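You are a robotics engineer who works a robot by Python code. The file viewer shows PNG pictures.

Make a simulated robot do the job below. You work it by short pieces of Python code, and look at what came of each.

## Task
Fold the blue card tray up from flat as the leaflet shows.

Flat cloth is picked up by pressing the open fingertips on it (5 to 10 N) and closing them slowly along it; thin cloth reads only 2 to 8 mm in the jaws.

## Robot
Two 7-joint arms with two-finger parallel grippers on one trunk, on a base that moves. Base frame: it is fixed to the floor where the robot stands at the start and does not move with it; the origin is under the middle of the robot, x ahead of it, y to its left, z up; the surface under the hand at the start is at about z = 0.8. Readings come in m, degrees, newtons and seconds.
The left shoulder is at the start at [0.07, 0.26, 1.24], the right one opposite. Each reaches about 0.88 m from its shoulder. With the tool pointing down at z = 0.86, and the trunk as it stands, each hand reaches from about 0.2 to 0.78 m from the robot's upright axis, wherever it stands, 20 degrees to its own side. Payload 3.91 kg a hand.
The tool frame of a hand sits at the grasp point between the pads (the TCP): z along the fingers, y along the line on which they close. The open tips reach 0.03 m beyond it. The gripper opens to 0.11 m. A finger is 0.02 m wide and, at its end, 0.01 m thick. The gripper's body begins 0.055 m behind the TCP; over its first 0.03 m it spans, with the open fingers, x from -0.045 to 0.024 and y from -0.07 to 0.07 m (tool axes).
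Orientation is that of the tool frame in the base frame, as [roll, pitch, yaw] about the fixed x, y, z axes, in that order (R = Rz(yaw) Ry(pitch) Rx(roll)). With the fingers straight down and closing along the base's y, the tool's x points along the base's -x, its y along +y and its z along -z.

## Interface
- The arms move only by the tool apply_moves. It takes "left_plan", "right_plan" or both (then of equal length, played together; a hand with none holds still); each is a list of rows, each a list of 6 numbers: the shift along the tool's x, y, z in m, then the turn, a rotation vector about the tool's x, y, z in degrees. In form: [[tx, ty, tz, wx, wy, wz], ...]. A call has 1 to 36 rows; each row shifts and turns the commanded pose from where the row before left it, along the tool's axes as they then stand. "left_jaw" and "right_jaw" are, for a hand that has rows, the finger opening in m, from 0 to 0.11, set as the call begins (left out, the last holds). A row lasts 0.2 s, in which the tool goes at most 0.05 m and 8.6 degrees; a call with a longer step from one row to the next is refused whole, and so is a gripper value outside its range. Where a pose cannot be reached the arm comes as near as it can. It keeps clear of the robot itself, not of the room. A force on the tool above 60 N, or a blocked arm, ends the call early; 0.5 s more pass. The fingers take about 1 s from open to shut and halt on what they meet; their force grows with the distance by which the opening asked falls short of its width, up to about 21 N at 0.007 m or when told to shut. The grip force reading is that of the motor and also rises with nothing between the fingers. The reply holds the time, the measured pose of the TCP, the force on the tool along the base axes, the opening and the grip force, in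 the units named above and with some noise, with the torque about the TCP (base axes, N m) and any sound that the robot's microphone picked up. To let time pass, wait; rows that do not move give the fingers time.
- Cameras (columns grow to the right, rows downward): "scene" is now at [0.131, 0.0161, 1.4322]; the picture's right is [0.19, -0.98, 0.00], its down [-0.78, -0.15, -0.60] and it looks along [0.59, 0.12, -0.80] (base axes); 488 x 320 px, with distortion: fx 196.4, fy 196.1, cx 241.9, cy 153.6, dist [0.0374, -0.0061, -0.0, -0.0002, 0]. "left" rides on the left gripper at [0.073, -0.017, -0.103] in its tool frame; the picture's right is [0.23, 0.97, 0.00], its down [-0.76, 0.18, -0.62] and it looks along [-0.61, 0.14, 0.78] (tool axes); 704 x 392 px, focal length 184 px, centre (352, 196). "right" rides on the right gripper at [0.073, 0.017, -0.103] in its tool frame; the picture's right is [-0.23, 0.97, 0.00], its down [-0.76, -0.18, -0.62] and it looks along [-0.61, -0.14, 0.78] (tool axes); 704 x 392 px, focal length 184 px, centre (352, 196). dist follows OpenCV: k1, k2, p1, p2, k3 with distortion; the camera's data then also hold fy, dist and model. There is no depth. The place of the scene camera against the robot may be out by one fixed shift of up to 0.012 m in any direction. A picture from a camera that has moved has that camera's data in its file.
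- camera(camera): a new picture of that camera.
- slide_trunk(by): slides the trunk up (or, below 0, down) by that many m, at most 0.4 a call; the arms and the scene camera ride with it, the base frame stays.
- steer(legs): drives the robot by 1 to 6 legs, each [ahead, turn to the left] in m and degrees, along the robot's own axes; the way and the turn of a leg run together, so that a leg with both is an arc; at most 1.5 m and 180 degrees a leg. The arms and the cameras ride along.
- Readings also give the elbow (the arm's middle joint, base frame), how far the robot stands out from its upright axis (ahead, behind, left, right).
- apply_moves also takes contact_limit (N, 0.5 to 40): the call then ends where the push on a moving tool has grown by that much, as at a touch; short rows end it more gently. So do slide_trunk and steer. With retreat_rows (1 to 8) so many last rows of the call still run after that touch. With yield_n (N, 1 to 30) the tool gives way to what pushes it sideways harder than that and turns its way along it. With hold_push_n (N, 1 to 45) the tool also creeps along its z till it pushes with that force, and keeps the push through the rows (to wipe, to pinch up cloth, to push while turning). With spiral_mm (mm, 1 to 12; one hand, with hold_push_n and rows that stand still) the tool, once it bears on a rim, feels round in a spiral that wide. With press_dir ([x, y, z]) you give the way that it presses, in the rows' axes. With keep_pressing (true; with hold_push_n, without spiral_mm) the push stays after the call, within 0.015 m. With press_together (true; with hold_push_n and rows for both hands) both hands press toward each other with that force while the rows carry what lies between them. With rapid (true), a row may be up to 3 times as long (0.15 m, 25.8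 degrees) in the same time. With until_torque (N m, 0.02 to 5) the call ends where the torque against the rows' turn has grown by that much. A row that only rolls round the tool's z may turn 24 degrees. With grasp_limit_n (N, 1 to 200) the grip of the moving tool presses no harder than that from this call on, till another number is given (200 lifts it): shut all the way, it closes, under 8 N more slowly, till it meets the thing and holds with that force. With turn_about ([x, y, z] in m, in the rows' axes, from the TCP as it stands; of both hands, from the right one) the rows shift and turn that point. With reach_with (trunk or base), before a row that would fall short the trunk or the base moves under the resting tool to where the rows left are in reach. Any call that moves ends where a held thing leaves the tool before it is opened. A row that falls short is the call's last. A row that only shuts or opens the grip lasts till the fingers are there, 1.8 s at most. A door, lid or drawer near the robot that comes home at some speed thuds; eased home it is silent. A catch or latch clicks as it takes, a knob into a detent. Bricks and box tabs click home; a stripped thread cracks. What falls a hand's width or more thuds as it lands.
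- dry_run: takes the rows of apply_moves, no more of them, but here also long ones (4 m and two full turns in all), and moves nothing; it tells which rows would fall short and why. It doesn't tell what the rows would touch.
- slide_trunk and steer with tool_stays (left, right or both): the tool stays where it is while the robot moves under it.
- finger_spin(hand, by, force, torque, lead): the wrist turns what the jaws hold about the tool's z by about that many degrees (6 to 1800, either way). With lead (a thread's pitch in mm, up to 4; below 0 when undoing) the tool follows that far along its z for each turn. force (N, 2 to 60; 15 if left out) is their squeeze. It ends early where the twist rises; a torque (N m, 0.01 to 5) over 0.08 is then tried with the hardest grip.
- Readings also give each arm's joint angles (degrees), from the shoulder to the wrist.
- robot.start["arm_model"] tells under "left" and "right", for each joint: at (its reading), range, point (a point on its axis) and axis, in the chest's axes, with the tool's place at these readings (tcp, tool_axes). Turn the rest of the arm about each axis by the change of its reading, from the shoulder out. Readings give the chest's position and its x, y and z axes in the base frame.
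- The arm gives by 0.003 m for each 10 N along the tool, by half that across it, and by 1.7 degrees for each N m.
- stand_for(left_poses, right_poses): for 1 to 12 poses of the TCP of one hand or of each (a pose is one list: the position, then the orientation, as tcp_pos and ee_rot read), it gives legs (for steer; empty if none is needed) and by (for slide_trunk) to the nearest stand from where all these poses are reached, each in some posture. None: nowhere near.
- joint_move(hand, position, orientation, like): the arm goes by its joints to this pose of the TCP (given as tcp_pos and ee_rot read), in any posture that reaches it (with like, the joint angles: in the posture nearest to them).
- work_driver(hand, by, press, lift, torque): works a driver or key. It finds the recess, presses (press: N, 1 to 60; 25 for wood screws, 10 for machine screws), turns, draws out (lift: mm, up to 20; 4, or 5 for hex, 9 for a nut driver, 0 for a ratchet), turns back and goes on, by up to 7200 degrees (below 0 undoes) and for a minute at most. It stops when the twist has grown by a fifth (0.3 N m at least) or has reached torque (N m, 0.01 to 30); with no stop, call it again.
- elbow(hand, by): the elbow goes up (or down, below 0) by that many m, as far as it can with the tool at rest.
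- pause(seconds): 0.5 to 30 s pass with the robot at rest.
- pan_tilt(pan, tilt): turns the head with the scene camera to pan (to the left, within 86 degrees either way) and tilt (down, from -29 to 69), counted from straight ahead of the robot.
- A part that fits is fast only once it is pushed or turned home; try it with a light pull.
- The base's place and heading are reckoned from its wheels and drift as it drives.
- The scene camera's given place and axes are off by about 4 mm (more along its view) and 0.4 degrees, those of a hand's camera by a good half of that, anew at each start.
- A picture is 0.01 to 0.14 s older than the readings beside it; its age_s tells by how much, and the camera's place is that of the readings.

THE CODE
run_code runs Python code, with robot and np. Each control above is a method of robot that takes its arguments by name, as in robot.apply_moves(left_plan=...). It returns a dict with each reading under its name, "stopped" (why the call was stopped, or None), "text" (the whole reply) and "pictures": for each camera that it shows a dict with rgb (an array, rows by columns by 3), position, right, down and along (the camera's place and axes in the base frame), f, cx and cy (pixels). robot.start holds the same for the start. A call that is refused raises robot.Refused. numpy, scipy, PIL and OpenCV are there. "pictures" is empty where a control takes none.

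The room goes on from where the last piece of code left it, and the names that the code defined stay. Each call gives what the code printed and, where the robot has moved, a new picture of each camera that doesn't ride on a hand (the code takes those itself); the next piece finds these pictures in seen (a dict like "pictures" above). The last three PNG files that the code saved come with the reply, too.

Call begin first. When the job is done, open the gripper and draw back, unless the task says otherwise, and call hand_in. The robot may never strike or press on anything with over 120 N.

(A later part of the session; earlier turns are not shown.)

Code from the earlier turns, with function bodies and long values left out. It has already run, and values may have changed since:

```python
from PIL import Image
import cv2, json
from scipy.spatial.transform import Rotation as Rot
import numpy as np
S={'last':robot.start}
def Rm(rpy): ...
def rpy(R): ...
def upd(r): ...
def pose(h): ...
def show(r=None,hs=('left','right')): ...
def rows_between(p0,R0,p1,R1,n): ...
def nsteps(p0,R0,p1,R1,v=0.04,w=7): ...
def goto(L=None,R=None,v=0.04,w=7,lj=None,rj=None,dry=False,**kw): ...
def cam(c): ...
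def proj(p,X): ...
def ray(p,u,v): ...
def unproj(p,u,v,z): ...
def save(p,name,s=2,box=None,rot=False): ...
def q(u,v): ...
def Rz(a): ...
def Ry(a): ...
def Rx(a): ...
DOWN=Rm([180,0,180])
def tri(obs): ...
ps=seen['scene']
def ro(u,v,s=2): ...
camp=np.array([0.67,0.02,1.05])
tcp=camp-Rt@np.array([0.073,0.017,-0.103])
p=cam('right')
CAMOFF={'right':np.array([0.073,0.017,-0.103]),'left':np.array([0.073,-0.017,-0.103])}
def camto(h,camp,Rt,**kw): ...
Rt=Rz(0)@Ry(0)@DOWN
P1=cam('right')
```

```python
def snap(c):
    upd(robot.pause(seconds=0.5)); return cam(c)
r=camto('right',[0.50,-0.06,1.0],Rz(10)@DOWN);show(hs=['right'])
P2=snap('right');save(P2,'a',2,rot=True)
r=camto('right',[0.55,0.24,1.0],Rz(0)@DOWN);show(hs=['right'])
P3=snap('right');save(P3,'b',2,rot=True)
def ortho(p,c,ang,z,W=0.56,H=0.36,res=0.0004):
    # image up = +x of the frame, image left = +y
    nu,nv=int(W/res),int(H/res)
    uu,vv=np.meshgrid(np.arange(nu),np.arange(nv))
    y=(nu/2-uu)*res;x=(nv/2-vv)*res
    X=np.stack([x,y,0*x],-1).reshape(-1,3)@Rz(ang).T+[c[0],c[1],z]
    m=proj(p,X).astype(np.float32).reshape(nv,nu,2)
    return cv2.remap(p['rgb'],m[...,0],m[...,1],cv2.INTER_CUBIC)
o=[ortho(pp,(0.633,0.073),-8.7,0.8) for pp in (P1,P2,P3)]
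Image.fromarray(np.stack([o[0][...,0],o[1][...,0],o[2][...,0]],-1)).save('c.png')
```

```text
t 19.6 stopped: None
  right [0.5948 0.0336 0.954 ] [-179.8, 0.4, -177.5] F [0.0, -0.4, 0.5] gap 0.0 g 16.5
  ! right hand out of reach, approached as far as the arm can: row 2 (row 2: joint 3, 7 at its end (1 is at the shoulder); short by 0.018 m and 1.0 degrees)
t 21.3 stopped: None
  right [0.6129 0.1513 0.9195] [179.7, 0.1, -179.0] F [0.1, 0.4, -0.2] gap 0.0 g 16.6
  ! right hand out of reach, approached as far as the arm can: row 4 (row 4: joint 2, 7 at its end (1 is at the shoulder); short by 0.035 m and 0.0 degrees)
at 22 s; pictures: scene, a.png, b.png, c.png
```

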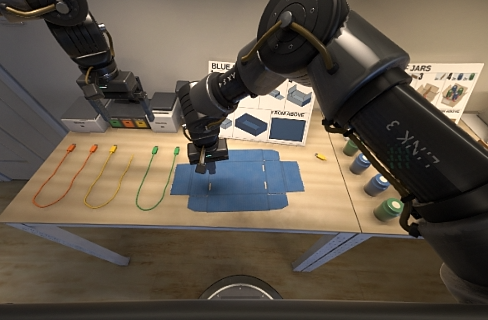

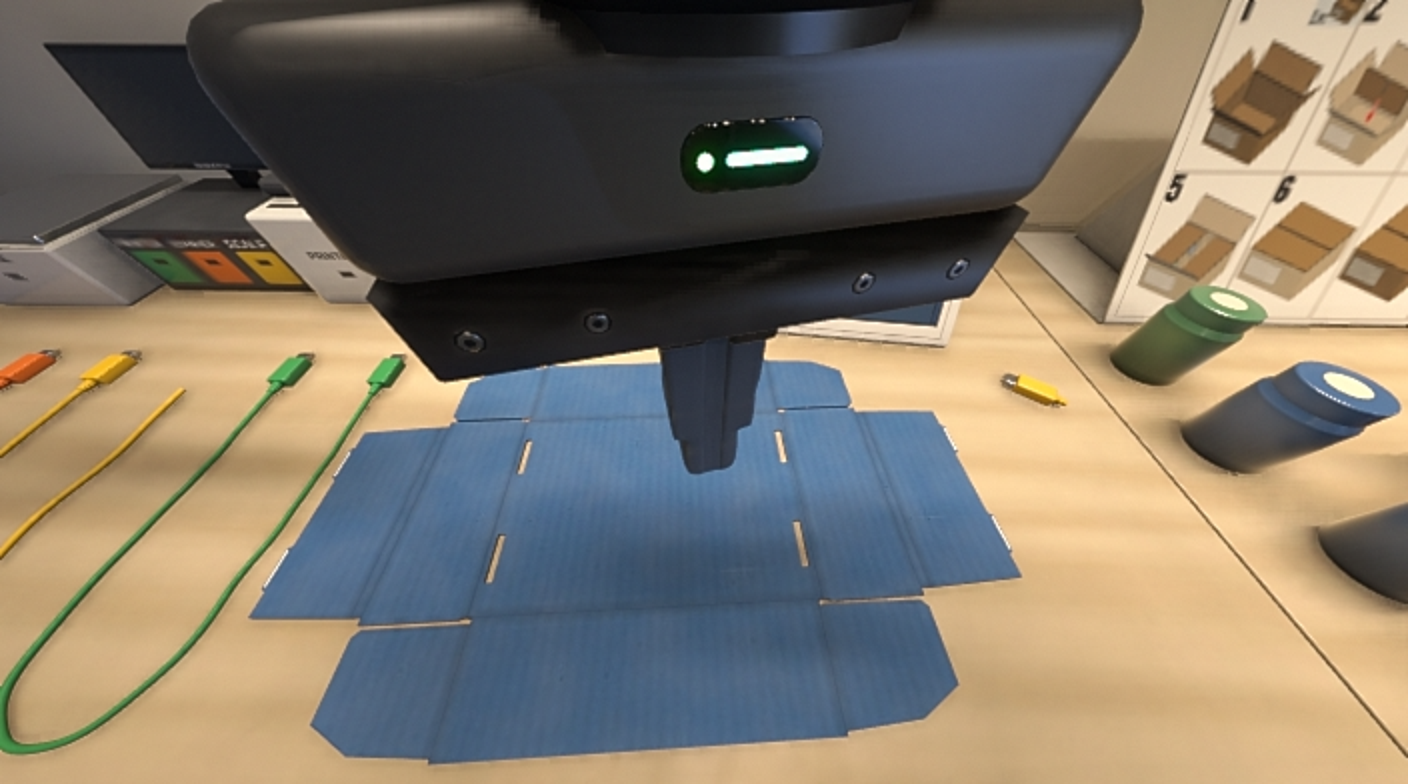

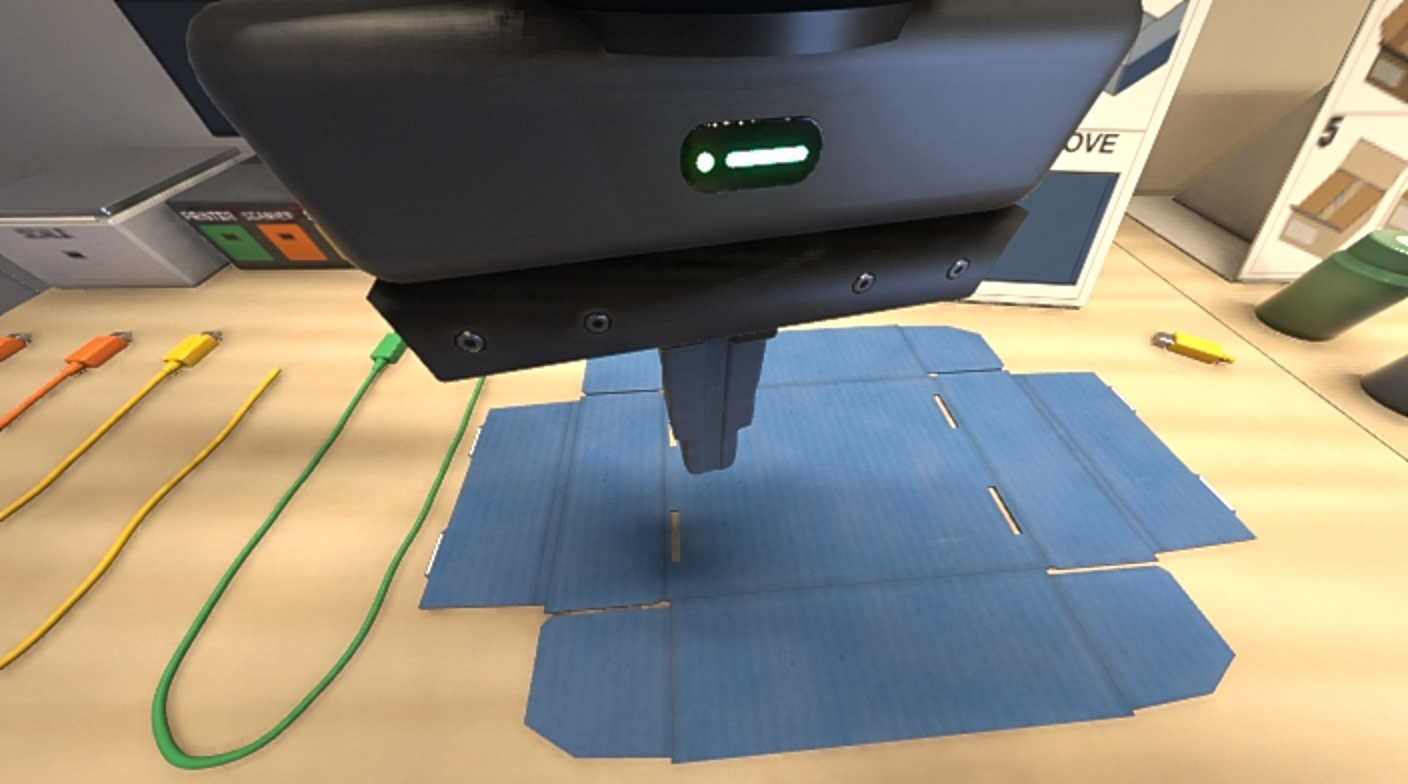

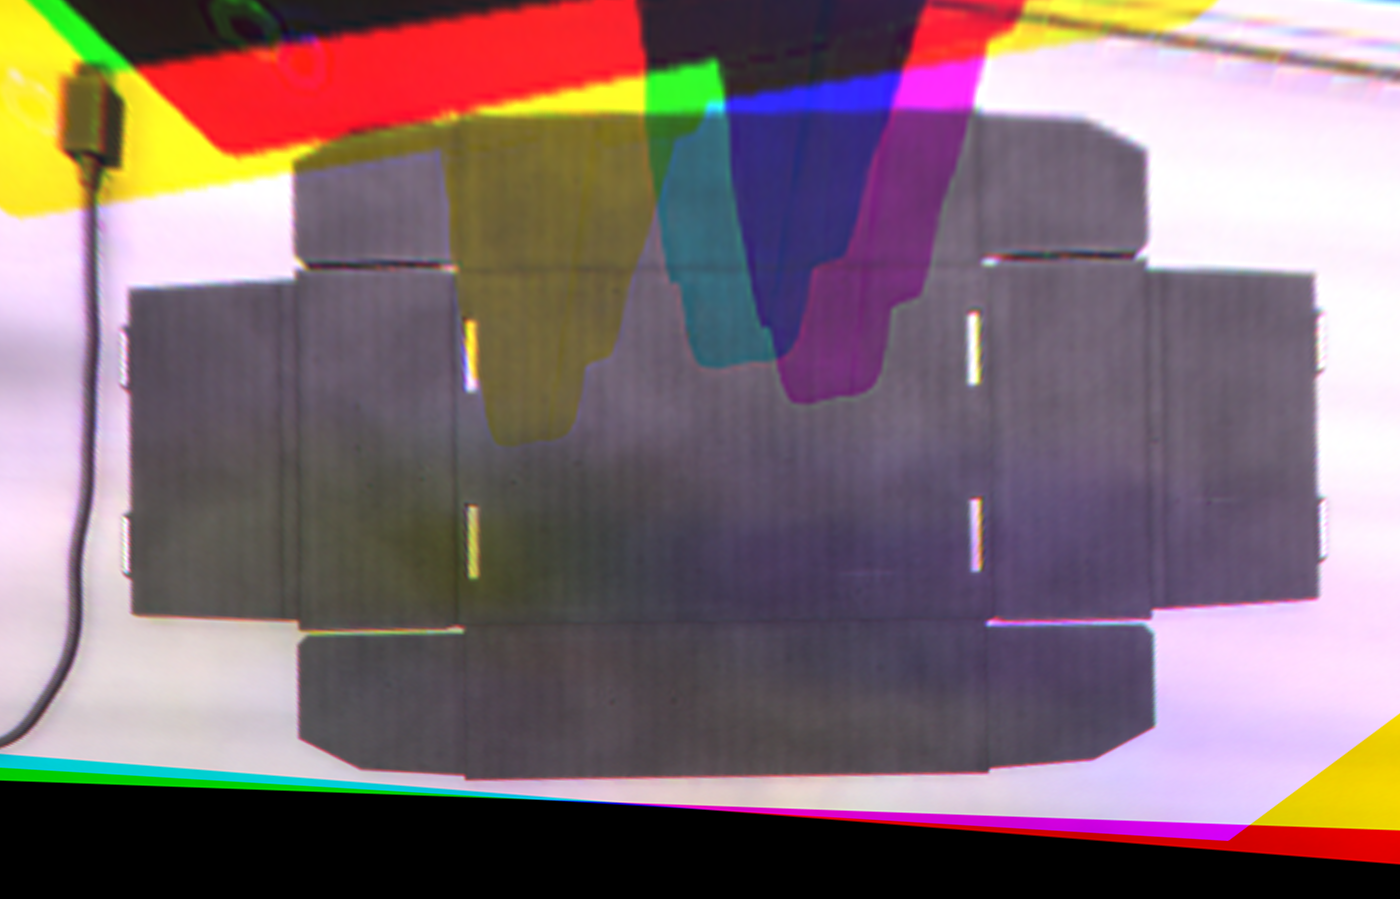

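```python
pts={'endLN':[(339,644),(249,617),(419,608)],'endRN':[(1049,569),(1021,577),(1256,538)],'endRF':[(955,419),(933,411),(1095,373)],'endLF':[(418,460),(364,433),(489,409)],
'wallNL':[(534,770),(429,764),(673,763)],'wallNR':[(911,721),(847,736),(1135,714)],'earNL':[(416,741),(311,725),(525,721)],'earNR':[(1003,669),(958,684),(1235,655)],
'baseNL':[(550,635),(470,621),(669,603)],'baseNR':[(872,601),(820,602),(1049,571)],'earFR':[(865,381),(839,369),(982,336)]}
for k,v in pts.items():
    X,e=tri([(pp,*ro(*uv)) for pp,uv in zip((P1,P2,P3),v)]);print(k,X,e)
AM=robot.start['arm_model']
def fk(h,q,frames=False):
    m=AM[h];Rr=np.eye(3);t=np.zeros(3);pts_=[];axs=[]
    for i in range(7):
        a=np.array(m['axis'][i]);a=a/np.linalg.norm(a);c=np.array(m['point'][i])
        pts_.append(Rr@c+t);axs.append(Rr@a)
        Ri=Rot.from_rotvec(a*np.radians(q[i]-m['at'][i])).as_matrix()
        t=t+Rr@(c-Ri@c);Rr=Rr@Ri
    p_=Rr@np.array(m['tcp'])+t;R_=Rr@np.array(m['tool_axes']).T
    return (p_,R_,np.array(pts_),np.array(axs)) if frames else (p_,R_)
def chest():
    r=S['last'];return np.array(r['chest position']),np.array(r['chest axes'])
c,A=chest()
for h in ('left','right'):
    p_,R_=fk(h,S['last'][h+'_joint angles']);print(h,A.T@p_+c,A@p_+c,pose(h)[0],rpy(A.T@R_),S['last'][h+'_joint angles'])
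```

```text
endLN [0.6023 0.3063 0.8012] [[0.8, -0.4], [-0.3, -0.1], [-0.5, 0.6]]
endRN [ 0.5371 -0.1618  0.8   ] [[-0.2, -0.5], [0.1, 0.5], [0.1, -0.1]]
endRF [ 0.6645 -0.18    0.8006] [[-0.0, 0.2], [0.0, -0.4], [0.1, 0.2]]
endLF [0.7313 0.29   0.7999] [[0.2, -0.0], [-0.1, -0.0], [-0.1, 0.1]]
wallNL [0.5169 0.1854 0.7997] [[0.6, -0.8], [-0.5, 0.5], [-0.3, 0.4]]
wallNR [ 0.4885 -0.0209  0.8012] [[0.3, -0.8], [-0.2, 0.9], [-0.2, -0.1]]
earNL [0.5437 0.2487 0.8003] [[0.3, -0.3], [-0.5, 0.8], [-0.0, -0.5]]
earNR [ 0.4963 -0.0893  0.8002] [[-0.2, -0.9], [-0.0, 0.5], [0.4, 0.4]]
baseNL [0.5768 0.178  0.8001] [[0.1, -0.7], [-0.2, 0.5], [0.0, 0.3]]
baseNR [ 0.5476 -0.0305  0.8   ] [[0.1, -0.6], [-0.1, 0.5], [0.0, 0.1]]
earFR [ 0.7223 -0.1198  0.8026] [[0.1, -0.4], [-0.4, -0.8], [0.3, 1.2]]
left [0.7153 0.3528 1.0879] [0.6111 0.5392 1.0882] [0.7152 0.3537 1.0879] [179.9802  -0.06   170.2065] [114.5, 36.3, -110.3, 93.6, -83.6, 19.2, 144.8]
right [0.6129 0.1504 0.9195] [0.5821 0.3143 0.9197] [0.613  0.1514 0.9196] [ 179.799     0.1423 -178.9376] [109.3, -23.8, -136.9, 80.0, -37.2, 25.5, -172.0]
at 22 s; pictures: none, as the robot has not moved
```

```python
from scipy.optimize import least_squares
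TF={'o':np.array([0.6338,0.0636,0.80]),'a':-8.0}
def W(p): return Rz(TF['a'])@np.array(p,float)+TF['o']
def Wi(p): return Rz(-TF['a'])@(np.array(p,float)-TF['o'])
def WR(R): return Rz(TF['a'])@R
def WRi(R): return Rz(-TF['a'])@R
def ori(z,x):
    z=np.array(z,float);z/=np.linalg.norm(z);x=np.array(x,float);x=x-z*(x@z);x/=np.linalg.norm(x)
    return np.stack([x,np.cross(z,x),z],1)
def rv2m(a,t):
    K=np.array([[0,-a[2],a[1]],[a[2],0,-a[0]],[-a[1],a[0],0]]);return np.eye(3)+np.sin(t)*K+(1-np.cos(t))*K@K
AX={h:[np.array(a)/np.linalg.norm(a) for a in AM[h]['axis']] for h in AM}
PT={h:np.array(AM[h]['point']) for h in AM}
def fk(h,q,frames=False):
    m=AM[h];Rr=np.eye(3);t=np.zeros(3);pts_=[];axs=[]
    for i in range(7):
        a=AX[h][i];c=PT[h][i]
        pts_.append(Rr@c+t);axs.append(Rr@a)
        Ri=rv2m(a,np.radians(q[i]-m['at'][i]))
        t=t+Rr@(c-Ri@c);Rr=Rr@Ri
    p_=Rr@np.array(m['tcp'])+t;R_=Rr@np.array(m['tool_axes']).T
    return (p_,R_,np.array(pts_),np.array(axs)) if frames else (p_,R_)
def ik1(h,pc,Rc,q0,it=60,center=0.3):
    rg=np.array(AM[h]['range']);q=np.array(q0,float);mid=rg.mean(1);half=(rg[:,1]-rg[:,0])/2
    for k in range(it):
        p_,R_,P,Ax=fk(h,q,True)
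        E=Rc@R_.T; w=Rot.from_matrix(E).as_rotvec()
        e=np.r_[pc-p_,0.3*w]
        J=np.vstack([np.cross(Ax,p_-P).T,0.3*Ax.T])
        Jp=J.T@np.linalg.inv(J@J.T+1e-4*np.eye(6))
        dq=Jp@e
        if k<it-8:
            u=(q-mid)/half; g=-u**5
            dq=dq+center*(np.eye(7)-Jp@J)@g
        dq=dq/max(1,np.abs(dq).max()/0.4)
        q=np.clip(q+np.degrees(dq),rg[:,0],rg[:,1])
    return q,np.linalg.norm(e),np.min(np.minimum(q-rg[:,0],rg[:,1]-q))
def ik(h,p,R,dz=0,n=6,seed=0):
    c,A=chest();c=c+[0,0,dz];pc=A@(np.array(p)-c);Rc=A@R
    rng=np.random.default_rng(seed);out=[]
    sg=1
    for i in range(n):
        q0=np.array([rng.uniform(20,110),rng.uniform(10,70),rng.uniform(-110,0),rng.uniform(60,110),rng.uniform(-60,20),0,rng.choice([-100,0,100])])
        q,e,mg=ik1(h,pc,Rc,q0)
        if e<1e-3: out.append((mg,q))
    out.sort(key=lambda x:-x[0]);return out
import time
t0=time.time()
for h,y in (('right',-0.05),('left',0.05)):
  for dz in (0,0.15):
    for nm,x in (('cam far',[1,0,0]),('cam near',[-1,0,0]),('cam left',[0,1,0]),('cam right',[0,-1,0])):
        o=ik(h,W([-0.05,y,0.03]),WR(ori([0,0,-1],x)),dz=dz,n=4)
        print(h,dz,nm,[(round(m),np.round(q).astype(int).tolist()) for m,q in o[:1]])
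print(time.time()-t0)
```

```text
right 0 cam far [(17, [84, 3, -113, 90, -67, -6, -5])]
right 0 cam near [(1, [78, 5, -103, 88, -76, -11, 171])]
right 0 cam left [(17, [84, 3, -113, 90, -67, -6, -95])]
right 0 cam right [(17, [84, 4, -112, 90, -67, -6, 85])]
right 0.15 cam far [(17, [58, 2, -97, 62, -67, -24, -35])]
right 0.15 cam near [(15, [20, -8, -20, 68, -46, -90, 66])]
right 0.15 cam left [(21, [61, 1, -105, 63, -63, -18, -120])]
right 0.15 cam right [(17, [58, 2, -96, 62, -67, -25, 55])]
left 0 cam far [(17, [84, 6, -113, 93, -67, -7, -2])]
left 0 cam near []
left 0 cam left [(17, [84, 6, -112, 93, -67, -7, 88])]
left 0 cam right [(18, [84, 6, -113, 93, -66, -7, -91])]
left 0.15 cam far [(18, [58, 5, -98, 65, -66, -24, -30])]
left 0.15 cam near [(16, [18, -7, -18, 72, -42, -91, 63])]
left 0.15 cam left [(17, [58, 5, -98, 65, -67, -25, 59])]
left 0.15 cam right [(21, [61, 4, -105, 66, -63, -20, -117])]
1.0194449424743652
at 22 s; pictures: none, as the robot has not moved
```

```python
def jm(h,p,R,like=None):
    if like is None:
        o=ik(h,p,R); like=o[0][1]
    r=upd(robot.joint_move(hand=h,position=list(map(float,p)),orientation=list(map(float,rpy(R))),like=list(map(float,like))))
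    return r
def gT(L=None,R=None,**kw):
    cv=lambda a:None if a is None else (None if a[0] is None else W(a[0]),None if a[1] is None else WR(a[1]))
    return goto(L=cv(L),R=cv(R),**kw)
def poseT(h):
    p_,R_=pose(h);return Wi(p_),WRi(R_)
def showT(hs=('left','right')):
    r=S['last'];print('t',r.get('time'),'stopped:',r.get('stopped'))
    for h in hs:
        p_,R_=poseT(h);tip=p_+0.03*R_[:,2]
        print(' ',h,'tcp',np.round(p_*1000,1),'tip',np.round(tip*1000,1),'z',np.round(R_[:,2],2),'x',np.round(R_[:,0],2),'F',np.round(Rz(-TF['a'])@r[h+'_contact_force'],1),'gap',r[h+'_finger_gap'],'q',np.round(r[h+'_joint angles']).astype(int).tolist())
    for l in r['text'].split('\n'):
        if any(w in l.lower() for w in ['sound','click','thud','short','heard','micro','mean']): print('  !',l)
CL=ori([0,0,-1],[0,1,0]);CR=ori([0,0,-1],[0,-1,0]);CF=ori([0,0,-1],[1,0,0])
r=gT(R=([-0.05,0.0,0.22],WRi(Rz(-20)@DOWN)));showT()
r=jm('right',W([-0.08,-0.15,0.2]),WR(CR));showT()
r=jm('left',W([-0.05,0.15,0.2]),WR(CL));showT()
```

```text
t 23.1 stopped: None
  left tcp [ 40.3 298.9 287.7] tip [ 40.2 298.9 257.7] z [-0.  0. -1.] x [-1.    0.03  0.  ] F [ 0.2 -0.9  0.2] gap 0.11 q [115, 36, -110, 94, -84, 19, 145]
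  right tcp [-49.6  -0.5 221.9] tip [-49.6  -0.7 191.9] z [-0.   -0.01 -1.  ] x [-0.98  0.21  0.  ] F [0.9 0.7 0.5] gap 0.0 q [120, -7, -125, 100, -47, 24, -154]
t 28.1 stopped: None
  left tcp [ 40.2 298.7 287.8] tip [ 40.2 298.7 257.8] z [-0.  0. -1.] x [-1.    0.03  0.  ] F [-0.3 -0.6 -0.4] gap 0.11 q [115, 36, -110, 94, -84, 19, 145]
  right tcp [ -79.3 -149.4  198.6] tip [ -79.3 -149.3  168.6] z [-0.  0. -1.] x [-0.01 -1.   -0.  ] F [ 0.1  0.7 -0.6] gap 0.0 q [110, 20, -113, 119, -67, 8, 96]
t 30.1 stopped: None
  left tcp [-49.1 149.6 200.1] tip [-48.9 149.7 170.1] z [ 0.01  0.   -1.  ] x [-0.  1.  0.] F [-0.  -0.4 -0.5] gap 0.11 q [109, 22, -114, 116, -67, 9, 94]
  right tcp [ -79.4 -149.6  200.4] tip [ -79.4 -149.6  170.4] z [-0. -0. -1.] x [ 0. -1.  0.] F [-0.3 -0.9 -0.4] gap 0.0 q [109, 20, -113, 119, -67, 8, 96]
at 30 s; pictures: scene
```

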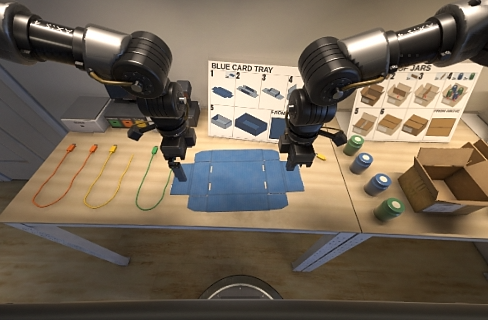

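```python
def step(h,dT,n=1,hold=0,**kw):
    p_,R_=poseT(h);d=R_.T@np.array(dT,float)/n
    rows=[list(d)+[0,0,0]]*n+[[0]*6]*hold
    return upd(robot.apply_moves(**{h+'_plan':rows},**kw))
def FT(h): return Rz(-TF['a'])@np.array(S['last'][h+'_contact_force'])
def tipT(h):
    p_,R_=poseT(h);return p_+0.03*R_[:,2]
def probe(h,x,y,Rr,z0=0.012):
    key='L' if h=='left' else 'R'
    gT(**{key:(np.array([x,y,z0+0.01])-0.03*Rr[:,2],Rr)})
    gT(**{key:(np.array([x,y,z0])-0.03*Rr[:,2],Rr)})
    r=step(h,[0,0,-z0-0.004],n=12,contact_limit=2.5);print(r['stopped'])
    for i in range(5):
        upd(robot.pause(seconds=0.5));print(np.round(tipT(h)*1000,2),np.round(FT(h),1))
        if FT(h)[2]>8:break
        step(h,[0,0,-0.0007])
    step(h,[0,0,0.015],n=2)
probe('right',-0.11,-0.22,CR)
print(S['last']['text'])
probe('right',-0.03,-0.21,CR)
```

```text
stopped in row 11 (right hand): the force on the tool changed by as much as was asked; the commanded pose now lies on the row's line, as far along as the tool got
[-109.66 -218.11    0.3 ] [-1.2  0.4  0.3]
[-109.7  -218.07    0.3 ] [1.7 2.2 3.1]
[-109.64 -218.21    0.3 ] [-0.3  2.   2.7]
[-109.64 -218.21    0.3 ] [-1.   2.3  4.9]
[-109.76 -218.02    0.3 ] [1.8 0.9 7.5]
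time: 40.0
left_tcp_pos: [0.6049, 0.2202, 1.0]
left_ee_rot: [179.7, -0.1, 82.1]
left_contact_force: [0.3, 0.2, 0.6]
left_moment: [0.0, -0.02, 0.05]
left_finger_gap: 0.11
left_grasp_force: 0.1
left_joint angles: [110.3, 21.4, -115.0, 115.7, -66.4, 9.5, 94.0]
left_elbow: [0.591, 0.437, 1.3531]
right_tcp_pos: [0.4933, -0.1375, 0.8424]
right_ee_rot: [-179.7, 0.2, -98.1]
right_contact_force: [0.3, -0.5, 0.2]
right_moment: [0.04, 0.01, 0.01]
right_finger_gap: 0.0
right_grasp_force: 16.5
right_joint angles: [91.7, 27.5, -124.7, 117.6, -58.4, -14.0, 84.1]
right_elbow: [0.4593, -0.3351, 1.233]
right joints allow a turn about the tool's z of: [90.0, -260.0]
trunk travel left (down, up): [-0.75, 0.19]
robot x, y, heading: [0.1167, 0.1409, -9.6]
stands out: [0.537, 0.284, 0.444, 0.489]
chest position: [0.1178, 0.1419, 1.239]
chest axes: [[0.9856, -0.1691, 0.0001], [0.1691, 0.9856, -0.0003], [-0.0001, 0.0004, 1.0]]
head pan, tilt: [0.1, 52.0]
stopped in row 9 (right hand): the force on the tool changed by as much as was asked; the commanded pose now lies on the row's line, as far along as the tool got
[ -30.98 -209.51    2.9 ] [-0.2  0.4  1.2]
[ -30.98 -209.51    2.9 ] [-0.7  0.4  0.4]
[ -30.8  -208.98    2.9 ] [-0.  -1.3  3.9]
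[ -30.8  -208.98    2.8 ] [-1.1 -1.1  4.8]
[ -30.8  -208.98    2.8 ] [-0.8 -0.9  7.9]
at 50 s; pictures: scene
```

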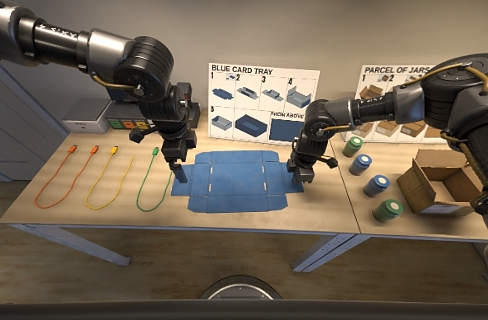

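```python
def mv(L=None,R=None,v=0.04,w=7,settle=2,**kw):
    # L,R = (tip position in T, R in T); measured pose is the start
    cv=lambda a:None if a is None else (None if a[0] is None else np.array(a[0],float)-0.03*a[1][:,2],a[1])
    r=gT(L=cv(L),R=cv(R),v=v,w=w,**kw)
    if settle and not r['stopped'] and not kw.get('dry'):
        pl={h+'_plan':[[0]*6]*settle for h,a in (('left',L),('right',R)) if a is not None}
        t=r['text'];r=upd(robot.apply_moves(**pl))
        for l in t.split('\n'):
            if any(w_ in l.lower() for w_ in ['sound','click','thud','short','heard']): print('  !!',l)
    return r
mv(R=([-0.10,-0.22,0.12],CR))
mv(L=([0,0.0,0.06],CL),lj=0.08)
mv(L=([0,0.0,0.012],CL));showT()
r=step('left',[0,0,-0.014],n=10,contact_limit=2.5);showT(['left'])
r=step('left',[0,0,-0.0015],hold=3);showT(['left'])
r=step('left',[-0.02,-0.035,0],n=10);showT(['left'])
upd(robot.pause(seconds=0.5));showT(['left'])
PL=cam('left');save(PL,'a',2,rot=True);PR=cam('right');save(PR,'b',2,rot=True)
```

```text
t 55.5 stopped: None
  left tcp [-1.6 -1.1 42. ] tip [-1.6 -1.  12. ] z [-0.    0.01 -1.  ] x [-0.    1.    0.01] F [-0.8 -0.2 -0.7] gap 0.0801 q [88, -5, -120, 75, -60, 5, 84]
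  right tcp [ -98.5 -222.1  150.2] tip [ -98.5 -222.   120.2] z [-0.  0. -1.] x [ 0. -1. -0.] F [-0.4 -0.2  0. ] gap 0.0 q [102, 31, -117, 124, -67, -2, 88]
  ! left_mean force: [-0.2, 0.06, -0.51]
  ! right_mean force: [-0.43, -0.23, 0.11]
t 57.8 stopped: stopped in row 9 (left hand): the force on the tool changed by as much as was asked; the commanded pose now lies on the row's line, as far along as the tool got
  left tcp [-1.8  0.6 33.8] tip [-1.8  0.7  3.8] z [-0.    0.01 -1.  ] x [-0.    1.    0.01] F [ 0.9 -0.3 -0.1] gap 0.0801 q [87, -5, -121, 74, -60, 5, 83]
t 58.6 stopped: None
  left tcp [-2.3  0.6 33.8] tip [-2.3  0.7  3.8] z [-0.  0. -1.] x [-0.  1.  0.] F [ 0.8 -0.7  3.3] gap 0.0802 q [87, -5, -120, 75, -60, 5, 84]
  ! left_mean force: [0.82, 0.55, 2.87]
  ! right_mean force: [-0.15, 0.18, -0.3]
t 61.1 stopped: None
  left tcp [-23.2 -35.9  32.5] tip [-23.2 -35.7   2.5] z [-0.    0.01 -1.  ] x [-0.    1.    0.01] F [0.6 2.1 5.9] gap 0.08 q [86, -9, -119, 73, -62, 4, 86]
t 61.6 stopped: None
  left tcp [-23.2 -35.9  32.4] tip [-23.2 -35.7   2.4] z [-0.    0.01 -1.  ] x [-0.    1.    0.01] F [0.4 2.7 6.1] gap 0.08 q [86, -9, -119, 73, -62, 4, 86]
  ! left_mean force: [1.01, 1.79, 6.77]
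  ! right_mean force: [0.35, 0.24, 0.29]
at 62 s; pictures: scene, a.png, b.png
```

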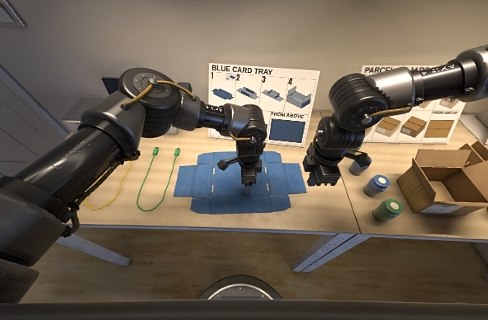

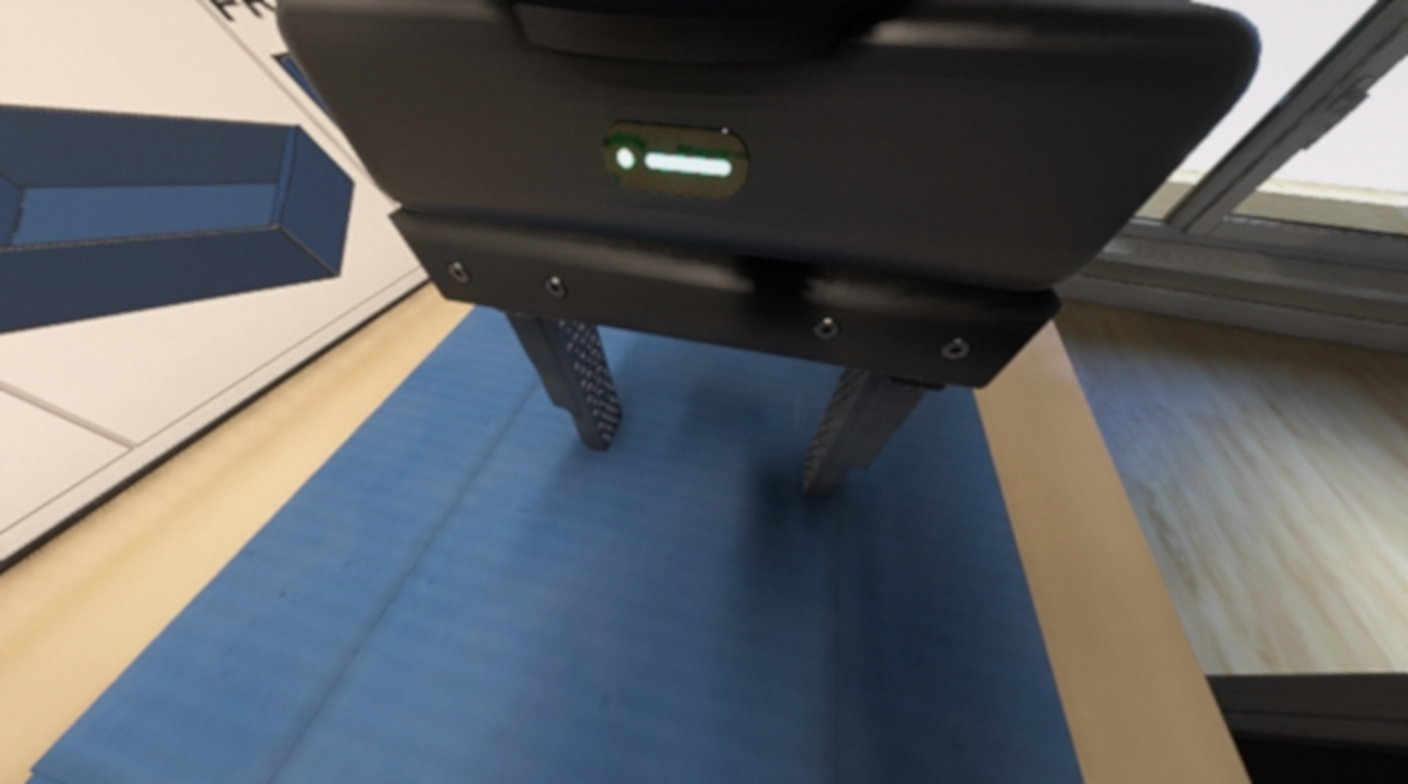

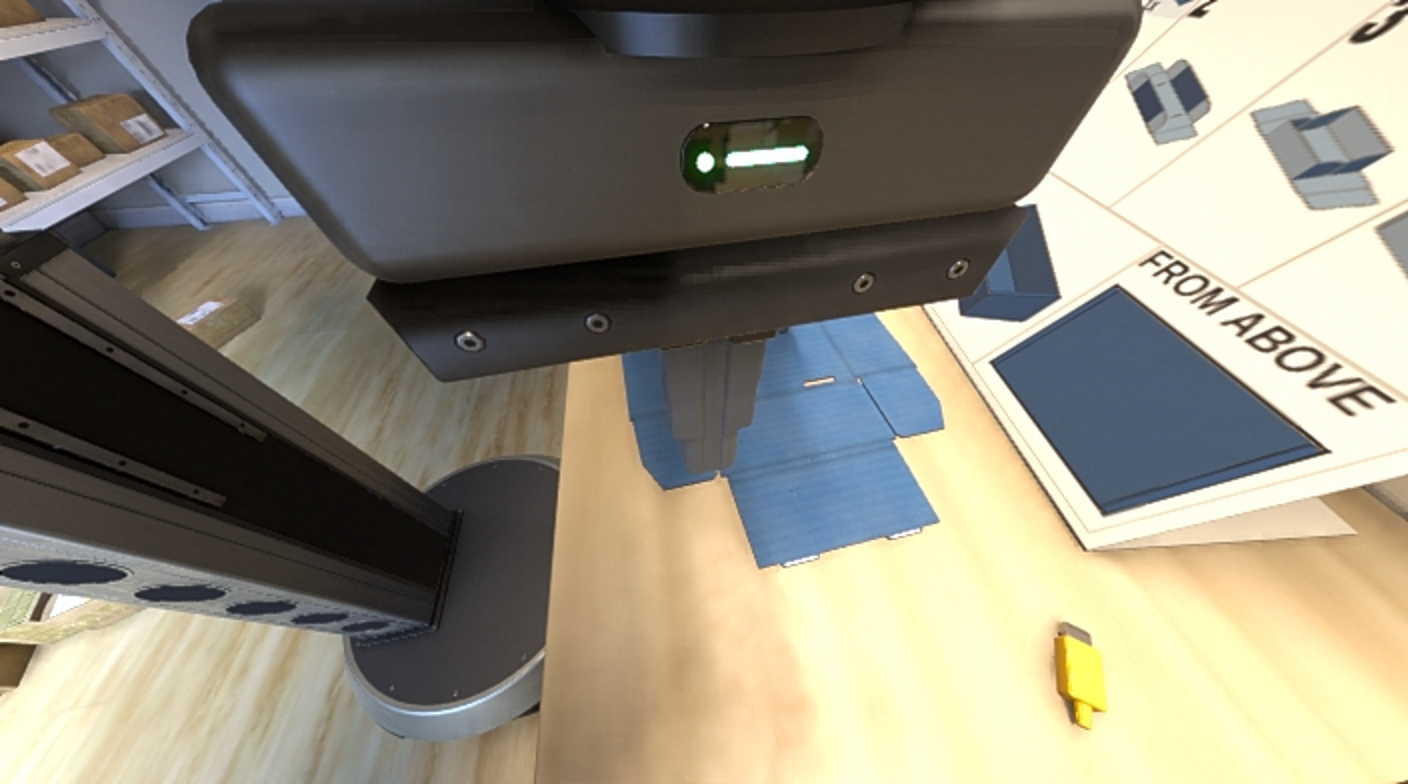

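```python
TH=0.002
A_,B_,H_=0.0715,0.106,0.0615   # half width, half length, wall height
HE,SP,HI=0.0635,0.006,0.0605
EL=0.0655
def model(ang=None):
    # returns dict of polygons in T; angles in degrees
    g=dict(N=0,F=0,NL=0,NR=0,FL=0,FR=0,L=0,R=0,Ls=0,Rs=0,Li=0,Ri=0);g.update(ang or {})
    z=np.array([0,0,1.]);out={}
    out['base']=np.array([[A_,B_,TH],[A_,-B_,TH],[-A_,-B_,TH],[-A_,B_,TH]])
    for k,s in (('N',-1),('F',1)):
        a=np.radians(g[k]);u=np.array([s*np.cos(a),0,np.sin(a)]);nrm=np.array([-s*np.sin(a),0,np.cos(a)]);o=np.array([s*A_,0,TH]);y=np.array([0,1.,0])
        out[k]=np.array([o+y*(B_-.001),o+y*(B_-.001)+u*H_,o-y*(B_-.001)+u*H_,o-y*(B_-.001)])
        for e,t in (('L',1),('R',-1)):
            b=np.radians(g[k+e]);w=t*y*np.cos(b)+nrm*np.sin(b);o2=o+t*y*(B_-.001)
            out[k+e]=np.array([o2+w*i+u*j for i,j in [(0,.002),(EL-.003,.002),(EL,.005),(EL,.044),(.041,.057),(0,.059)]])
    x=np.array([1.,0,0])
    for e,t in (('L',1),('R',-1)):
        o=np.array([0,t*B_,TH]);a=np.radians(g[e]);d=lambda a:np.array([0,t*np.cos(a),np.sin(a)])
        o1=o+d(a)*HE;out[e]=np.array([o+x*A_,o1+x*A_,o1-x*A_,o-x*A_])
        a+=np.radians(g[e+'s']);o2=o1+d(a)*SP;a+=np.radians(g[e+'i']);o3=o2+d(a)*HI
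        out[e+'s']=np.array([o1+x*.0675,o2+x*.0675,o2-x*.0675,o1-x*.0675])
        out[e+'i']=np.array([o2+x*.0675,o3+x*.065,o3-x*.065,o2-x*.0675])
        for s in (1,-1):
            out[e+'tab%d'%s]=np.array([o3+s*x*.025,o3+s*x*.025+d(a)*.0035,o3+s*x*.05+d(a)*.0035,o3+s*x*.05])
            out[e+'slot%d'%s]=np.array([[s*i,t*j,TH] for i,j in [(.023,B_-.0035),(.052,B_-.0035),(.052,B_-.0075),(.023,B_-.0075)]])
    return out
def overlay(p,ang=None,s=2,box=None,rot=False,name='a',col=(255,0,0),extra=None):
    im=cv2.resize(p['rgb'],None,fx=s,fy=s,interpolation=cv2.INTER_CUBIC).copy()
    for k,P in model(ang).items():
        Pw=np.array([W(v) for v in P])
        for i in range(len(P)):
            seg=np.linspace(Pw[i],Pw[(i+1)%len(P)],8)
            if np.min((seg-p['position'])@p['along'])<0.01: continue
            uv=(proj(p,seg)+0.5)*s-0.5
            cv2.polylines(im,[np.round(uv*8).astype(np.int32)],False,col,1,cv2.LINE_AA,3)
    if extra is not None:
        for X in extra:
            uv=(proj(p,W(X))[0]+0.5)*s-0.5;cv2.circle(im,tuple(np.round(uv).astype(int)),3,(0,255,0),-1)
    im=Image.fromarray(im)
    if box: im=im.crop([b*s for b in box])
    if rot: im=im.rotate(180)
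    im.save(name+'.png')
overlay(P2,s=3,box=(160,0,600,230),rot=True,name='a')
for n,uv in dict(endRN=(758,568),endRF=(940,522),earNR=(665,490),earFR=(943,428)).items():
    print(n,Wi(unproj(PR,*ro(*uv),0.802))*1000)
```

```text
endRN [ -69.507  -245.6988    2.    ]
endRF [  59.9486 -246.1265    2.    ]
earNR [-118.1392 -181.2478    2.    ]
earFR [ 108.8598 -179.9497    2.    ]
at 62 s; pictures: a.png
```

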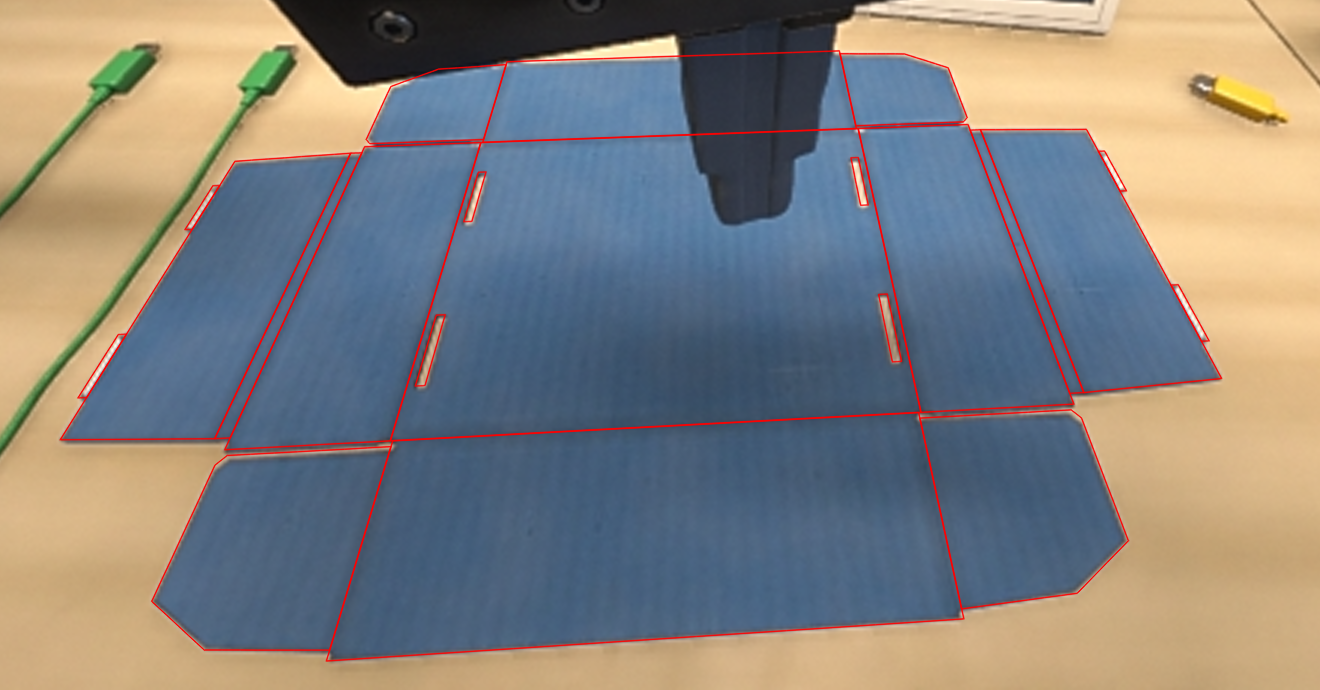

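```python
TF['o']=W([-0.0048,-0.0100,0])
step('left',[0,0,0.02],n=2)
HL=Rx(-30)@CL; print(HL)
mv(L=([0.018,0.03,0.035],HL),lj=0.07);showT(['left'])
LR=Ry(-3)@CR; print(LR)
mv(R=([-0.133-0.008+0.035,-0.04,0.06],LR),rj=0.07);showT(['right'])
PR=cam('right');overlay(PR,s=2,rot=True,name='a')
```

```text
[[ 0.     1.     0.   ]
 [ 0.866  0.    -0.5  ]
 [-0.5    0.    -0.866]]
t 64.2 stopped: None
  left tcp [19.5 47.3 62.2] tip [19.4 32.3 36.2] z [-0.   -0.5  -0.87] x [ 0.    0.87 -0.5 ] F [-0.1  0.1 -0.1] gap 0.0699 q [82, 21, -110, 89, -39, 4, 69]
  ! left_mean force: [-0.02, -0.1, 0.19]
  ! right_mean force: [-0.04, -0.21, 0.06]
[[ 0.     -0.9986  0.0523]
 [-1.      0.      0.    ]
 [ 0.     -0.0523 -0.9986]]
t 66.4 stopped: None
  right tcp [-108.3  -40.7   90.5] tip [-106.9  -40.7   60.5] z [ 0.05  0.   -1.  ] x [ 0. -1. -0.] F [-0.1 -0.5 -0.4] gap 0.0697 q [93, 3, -114, 111, -67, -9, 105]
  ! left_mean force: [-0.24, -0.2, 0.15]
  ! right_mean force: [0.09, -0.19, -0.11]
at 66 s; pictures: scene, a.png
```

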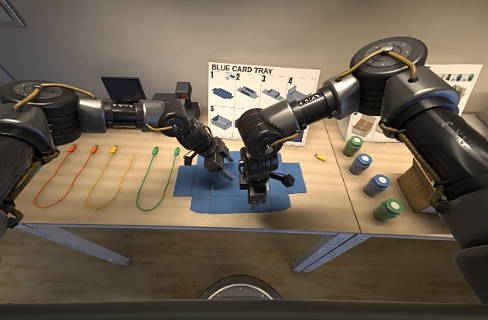

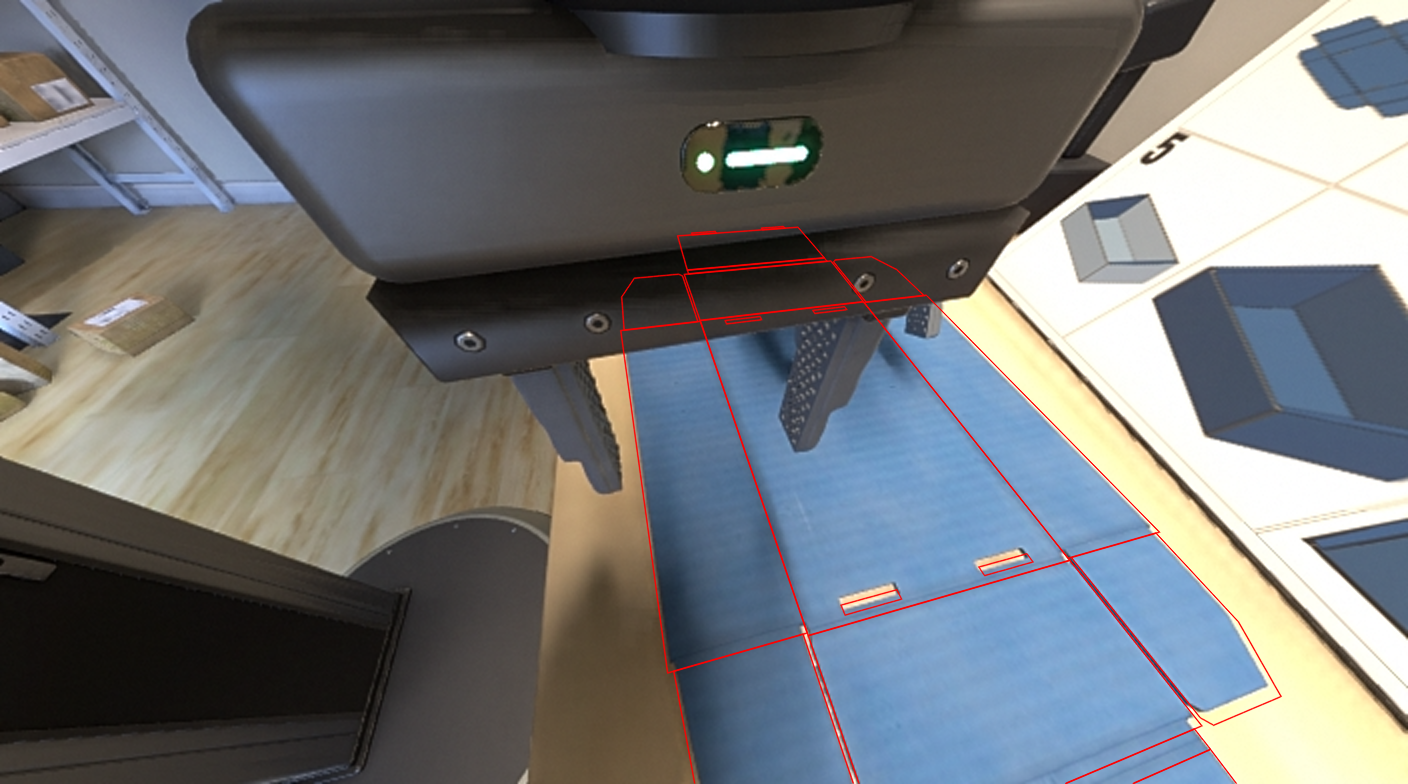

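```python
def Fm(h,n=3):
    r=upd(robot.apply_moves(**{h+'_plan':[[0]*6]*n}))
    return {k:np.round(Rz(-TF['a'])@np.array(r[k+'_mean force']),1) for k in ('left','right')}
mv(L=([0.018,0.03,0.016],HL))
r=step('left',[0,0,-0.014],n=10,contact_limit=3);print(r['stopped'])
for i in range(5):
    f=Fm('left');print(np.round(tipT('left')*1000,1),f['left'])
    if f['left'][2]>14:break
    step('left',[0,0,-0.0012])
mv(R=([-0.133-0.008+0.035,-0.04,0.012],LR))
r=step('right',[0,0,-0.014],n=12,contact_limit=2.5);print(r['stopped'])
f=Fm('right');print(np.round(tipT('right')*1000,1),f)
PR=cam('right');save(PR,'a',4,box=(280,60,520,240),rot=True)
PL=cam('left');save(PL,'b',2,rot=True)
```

```text
stopped in row 8 (left hand): the force on the tool changed by as much as was asked; the commanded pose now lies on the row's line, as far along as the tool got
[17.2 28.1  8.1] [ 0.  -0.1  1. ]
[17.1 28.   8.1] [-0.2 -0.   2.5]
[17.2 27.9  7.9] [-0.5  1.6  5.3]
[17.2 27.9  7.9] [-0.4  2.6  7.6]
[17.3 27.9  7.9] [-0.8  1.3  8.8]
stopped in row 10 (right hand): the force on the tool changed by as much as was asked; the commanded pose now lies on the row's line, as far along as the tool got
[-106.   -38.7    2.4] {'left': array([ 0.2, -0.1,  1.1]), 'right': array([0.1, 0.3, 0.2])}
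at 79 s; pictures: scene, a.png, b.png
```

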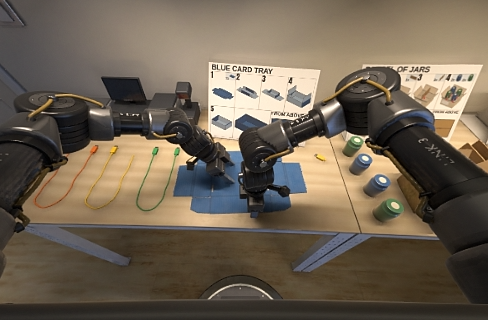

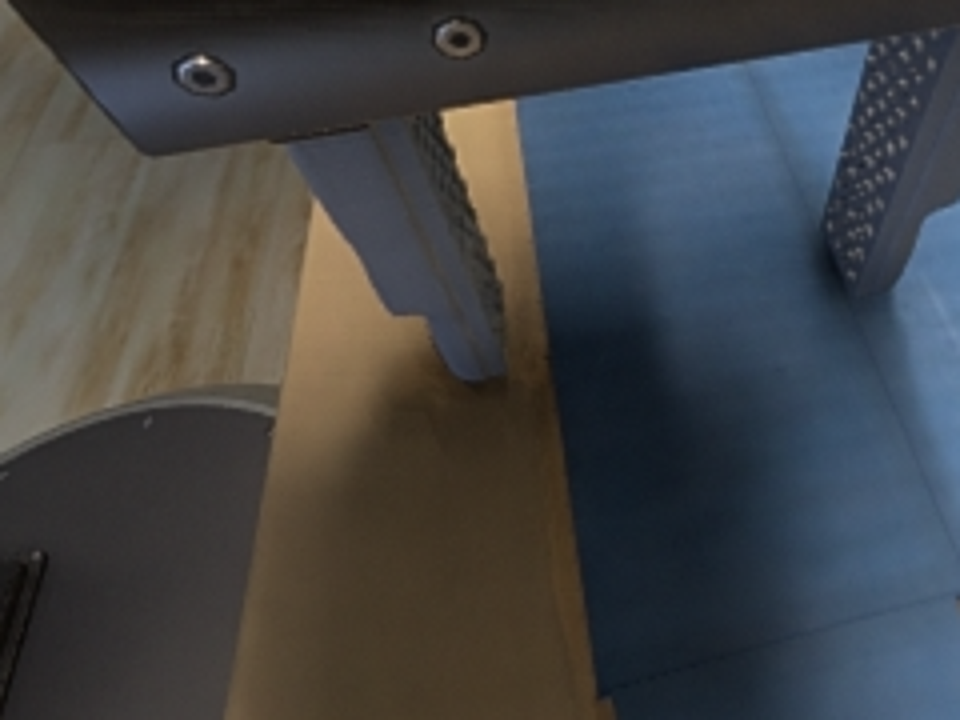

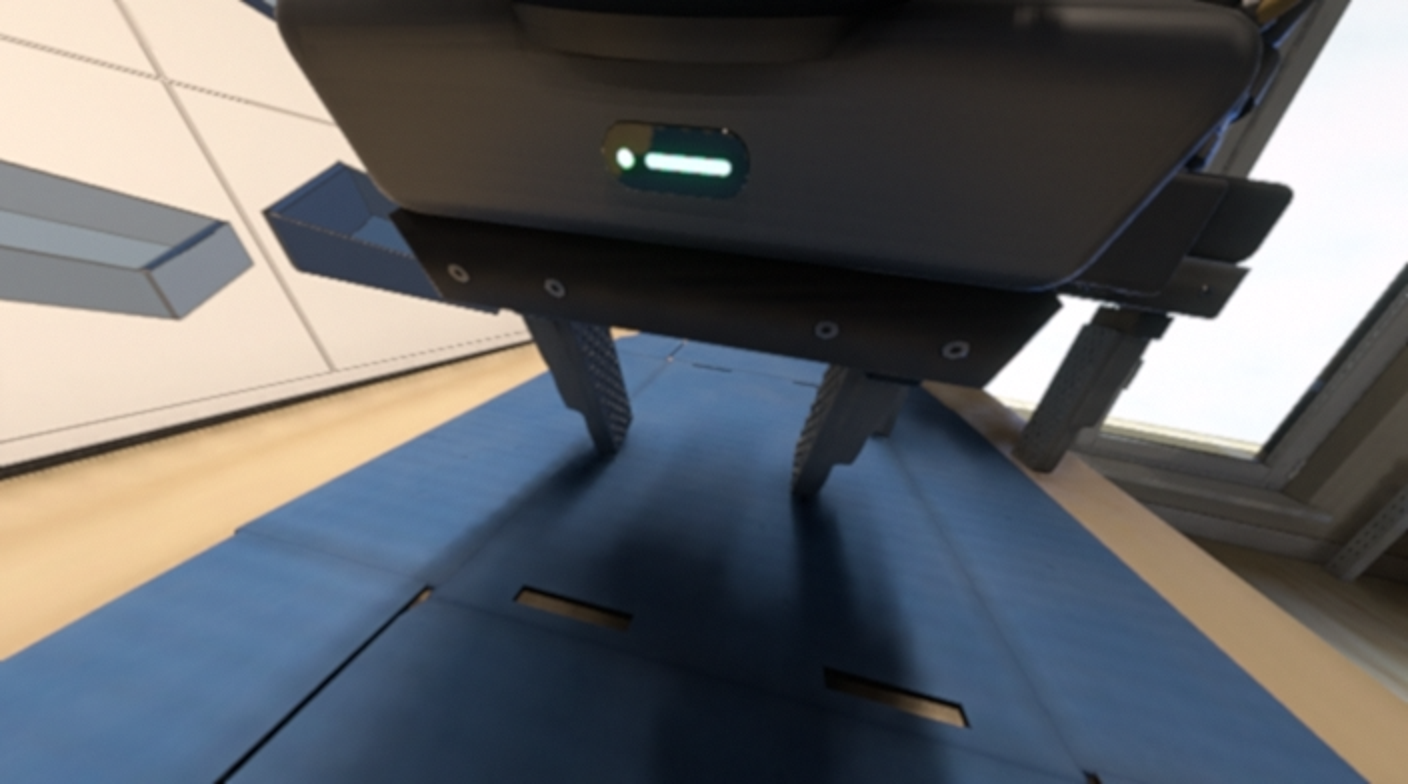

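```python
def hold(h,n=16,rows=8):
    p_,R_=poseT(h)
    r=upd(robot.apply_moves(**{h+'_plan':[[0]*6]*rows},hold_push_n=n,keep_pressing=True,press_dir=list(R_.T@np.array([0,0,-1.]))))
    return r
r=hold('left');print(r['text'])
print(Fm('right'),tipT('right')*1000)
def pad(h,s,inner=True):
    p_,R_=poseT(h);g=S['last'][h+'_finger_gap']
    return p_+0.03*R_[:,2]+s*R_[:,1]*(g/2+(0 if inner else 0.01))
step('right',[0.005,0,0],n=3)
for i in range(9):
    f=Fm('right');print(np.round(pad('right',1)*1000,1),f)
    if f['right'][0]<-3:break
    step('right',[0.0007,0,0])
```

```text
time: 81.0
left_tcp_pos: [0.653, 0.0959, 0.8338]
left_ee_rot: [179.9, 30.5, 81.8]
left_contact_force: [-1.0, 3.1, 16.3]
left_mean force: [0.04, 2.26, 13.95]
left_still pressing with: 16
left_moment: [-0.02, 0.2, 0.01]
left_finger_gap: 0.0698
left_grasp_force: 0.0
left_joint angles: [78.7, 20.1, -110.2, 85.8, -37.1, 3.7, 65.8]
left_elbow: [0.6015, 0.427, 1.1645]
right_tcp_pos: [0.5147, 0.0301, 0.8323]
right_ee_rot: [-177.1, 0.0, -97.9]
right_contact_force: [-0.7, 0.5, -0.9]
right_mean force: [0.03, -0.01, -0.03]
right_moment: [0.01, -0.01, 0.05]
right_finger_gap: 0.0697
right_grasp_force: 0.1
right_joint angles: [85.5, 2.2, -117.5, 105.2, -64.6, -14.1, 99.7]
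right_elbow: [0.5166, -0.1762, 1.2048]
left joints allow a turn about the tool's z of: [250.0, -120.0]
trunk travel left (down, up): [-0.757, 0.183]
robot x, y, heading: [0.1168, 0.1409, -9.6]
stands out: [0.59, 0.284, 0.441, 0.33]
chest position: [0.1173, 0.1426, 1.2473]
chest axes: [[0.9856, -0.169, 0.0018], [0.169, 0.9856, -0.0003], [-0.0017, 0.0006, 1.0]]
head pan, tilt: [0.1, 52.0]
{'left': array([-1.1,  2.4, 17. ]), 'right': array([-0.1,  0. ,  0.1])} [-106.5425  -39.8755    1.9333]
[-138.2  -39.6    0.9] {'left': array([-1.4,  2.7, 16.6]), 'right': array([-1.8,  0.1,  1.1])}
[-137.2  -40.     0.2] {'left': array([-1.3,  2.6, 16.7]), 'right': array([-1. , -0.7,  1.3])}
[-136.3  -39.     0.7] {'left': array([-1.1,  2.3, 16.7]), 'right': array([-0.8, -0.6,  1.2])}
[-134.7  -39.3    0.7] {'left': array([-1.7,  2.8, 16.6]), 'right': array([-0.1, -0.1, -0.1])}
[-133.   -38.6    0.6] {'left': array([-1.4,  2.6, 17.1]), 'right': array([-0.4, -0.3,  0.6])}
[-132.9  -38.6    0.6] {'left': array([-0.9,  2.6, 16.4]), 'right': array([-2.1, -0.7,  0.8])}
[-133.3  -39.5    0.8] {'left': array([-1.1,  2.7, 16.5]), 'right': array([-2.5, -0.5,  1.3])}
[-133.2  -39.7    0.8] {'left': array([-0.5,  2.6, 16.2]), 'right': array([-4.7, -0.5,  0.7])}
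at 92 s; pictures: scene
```

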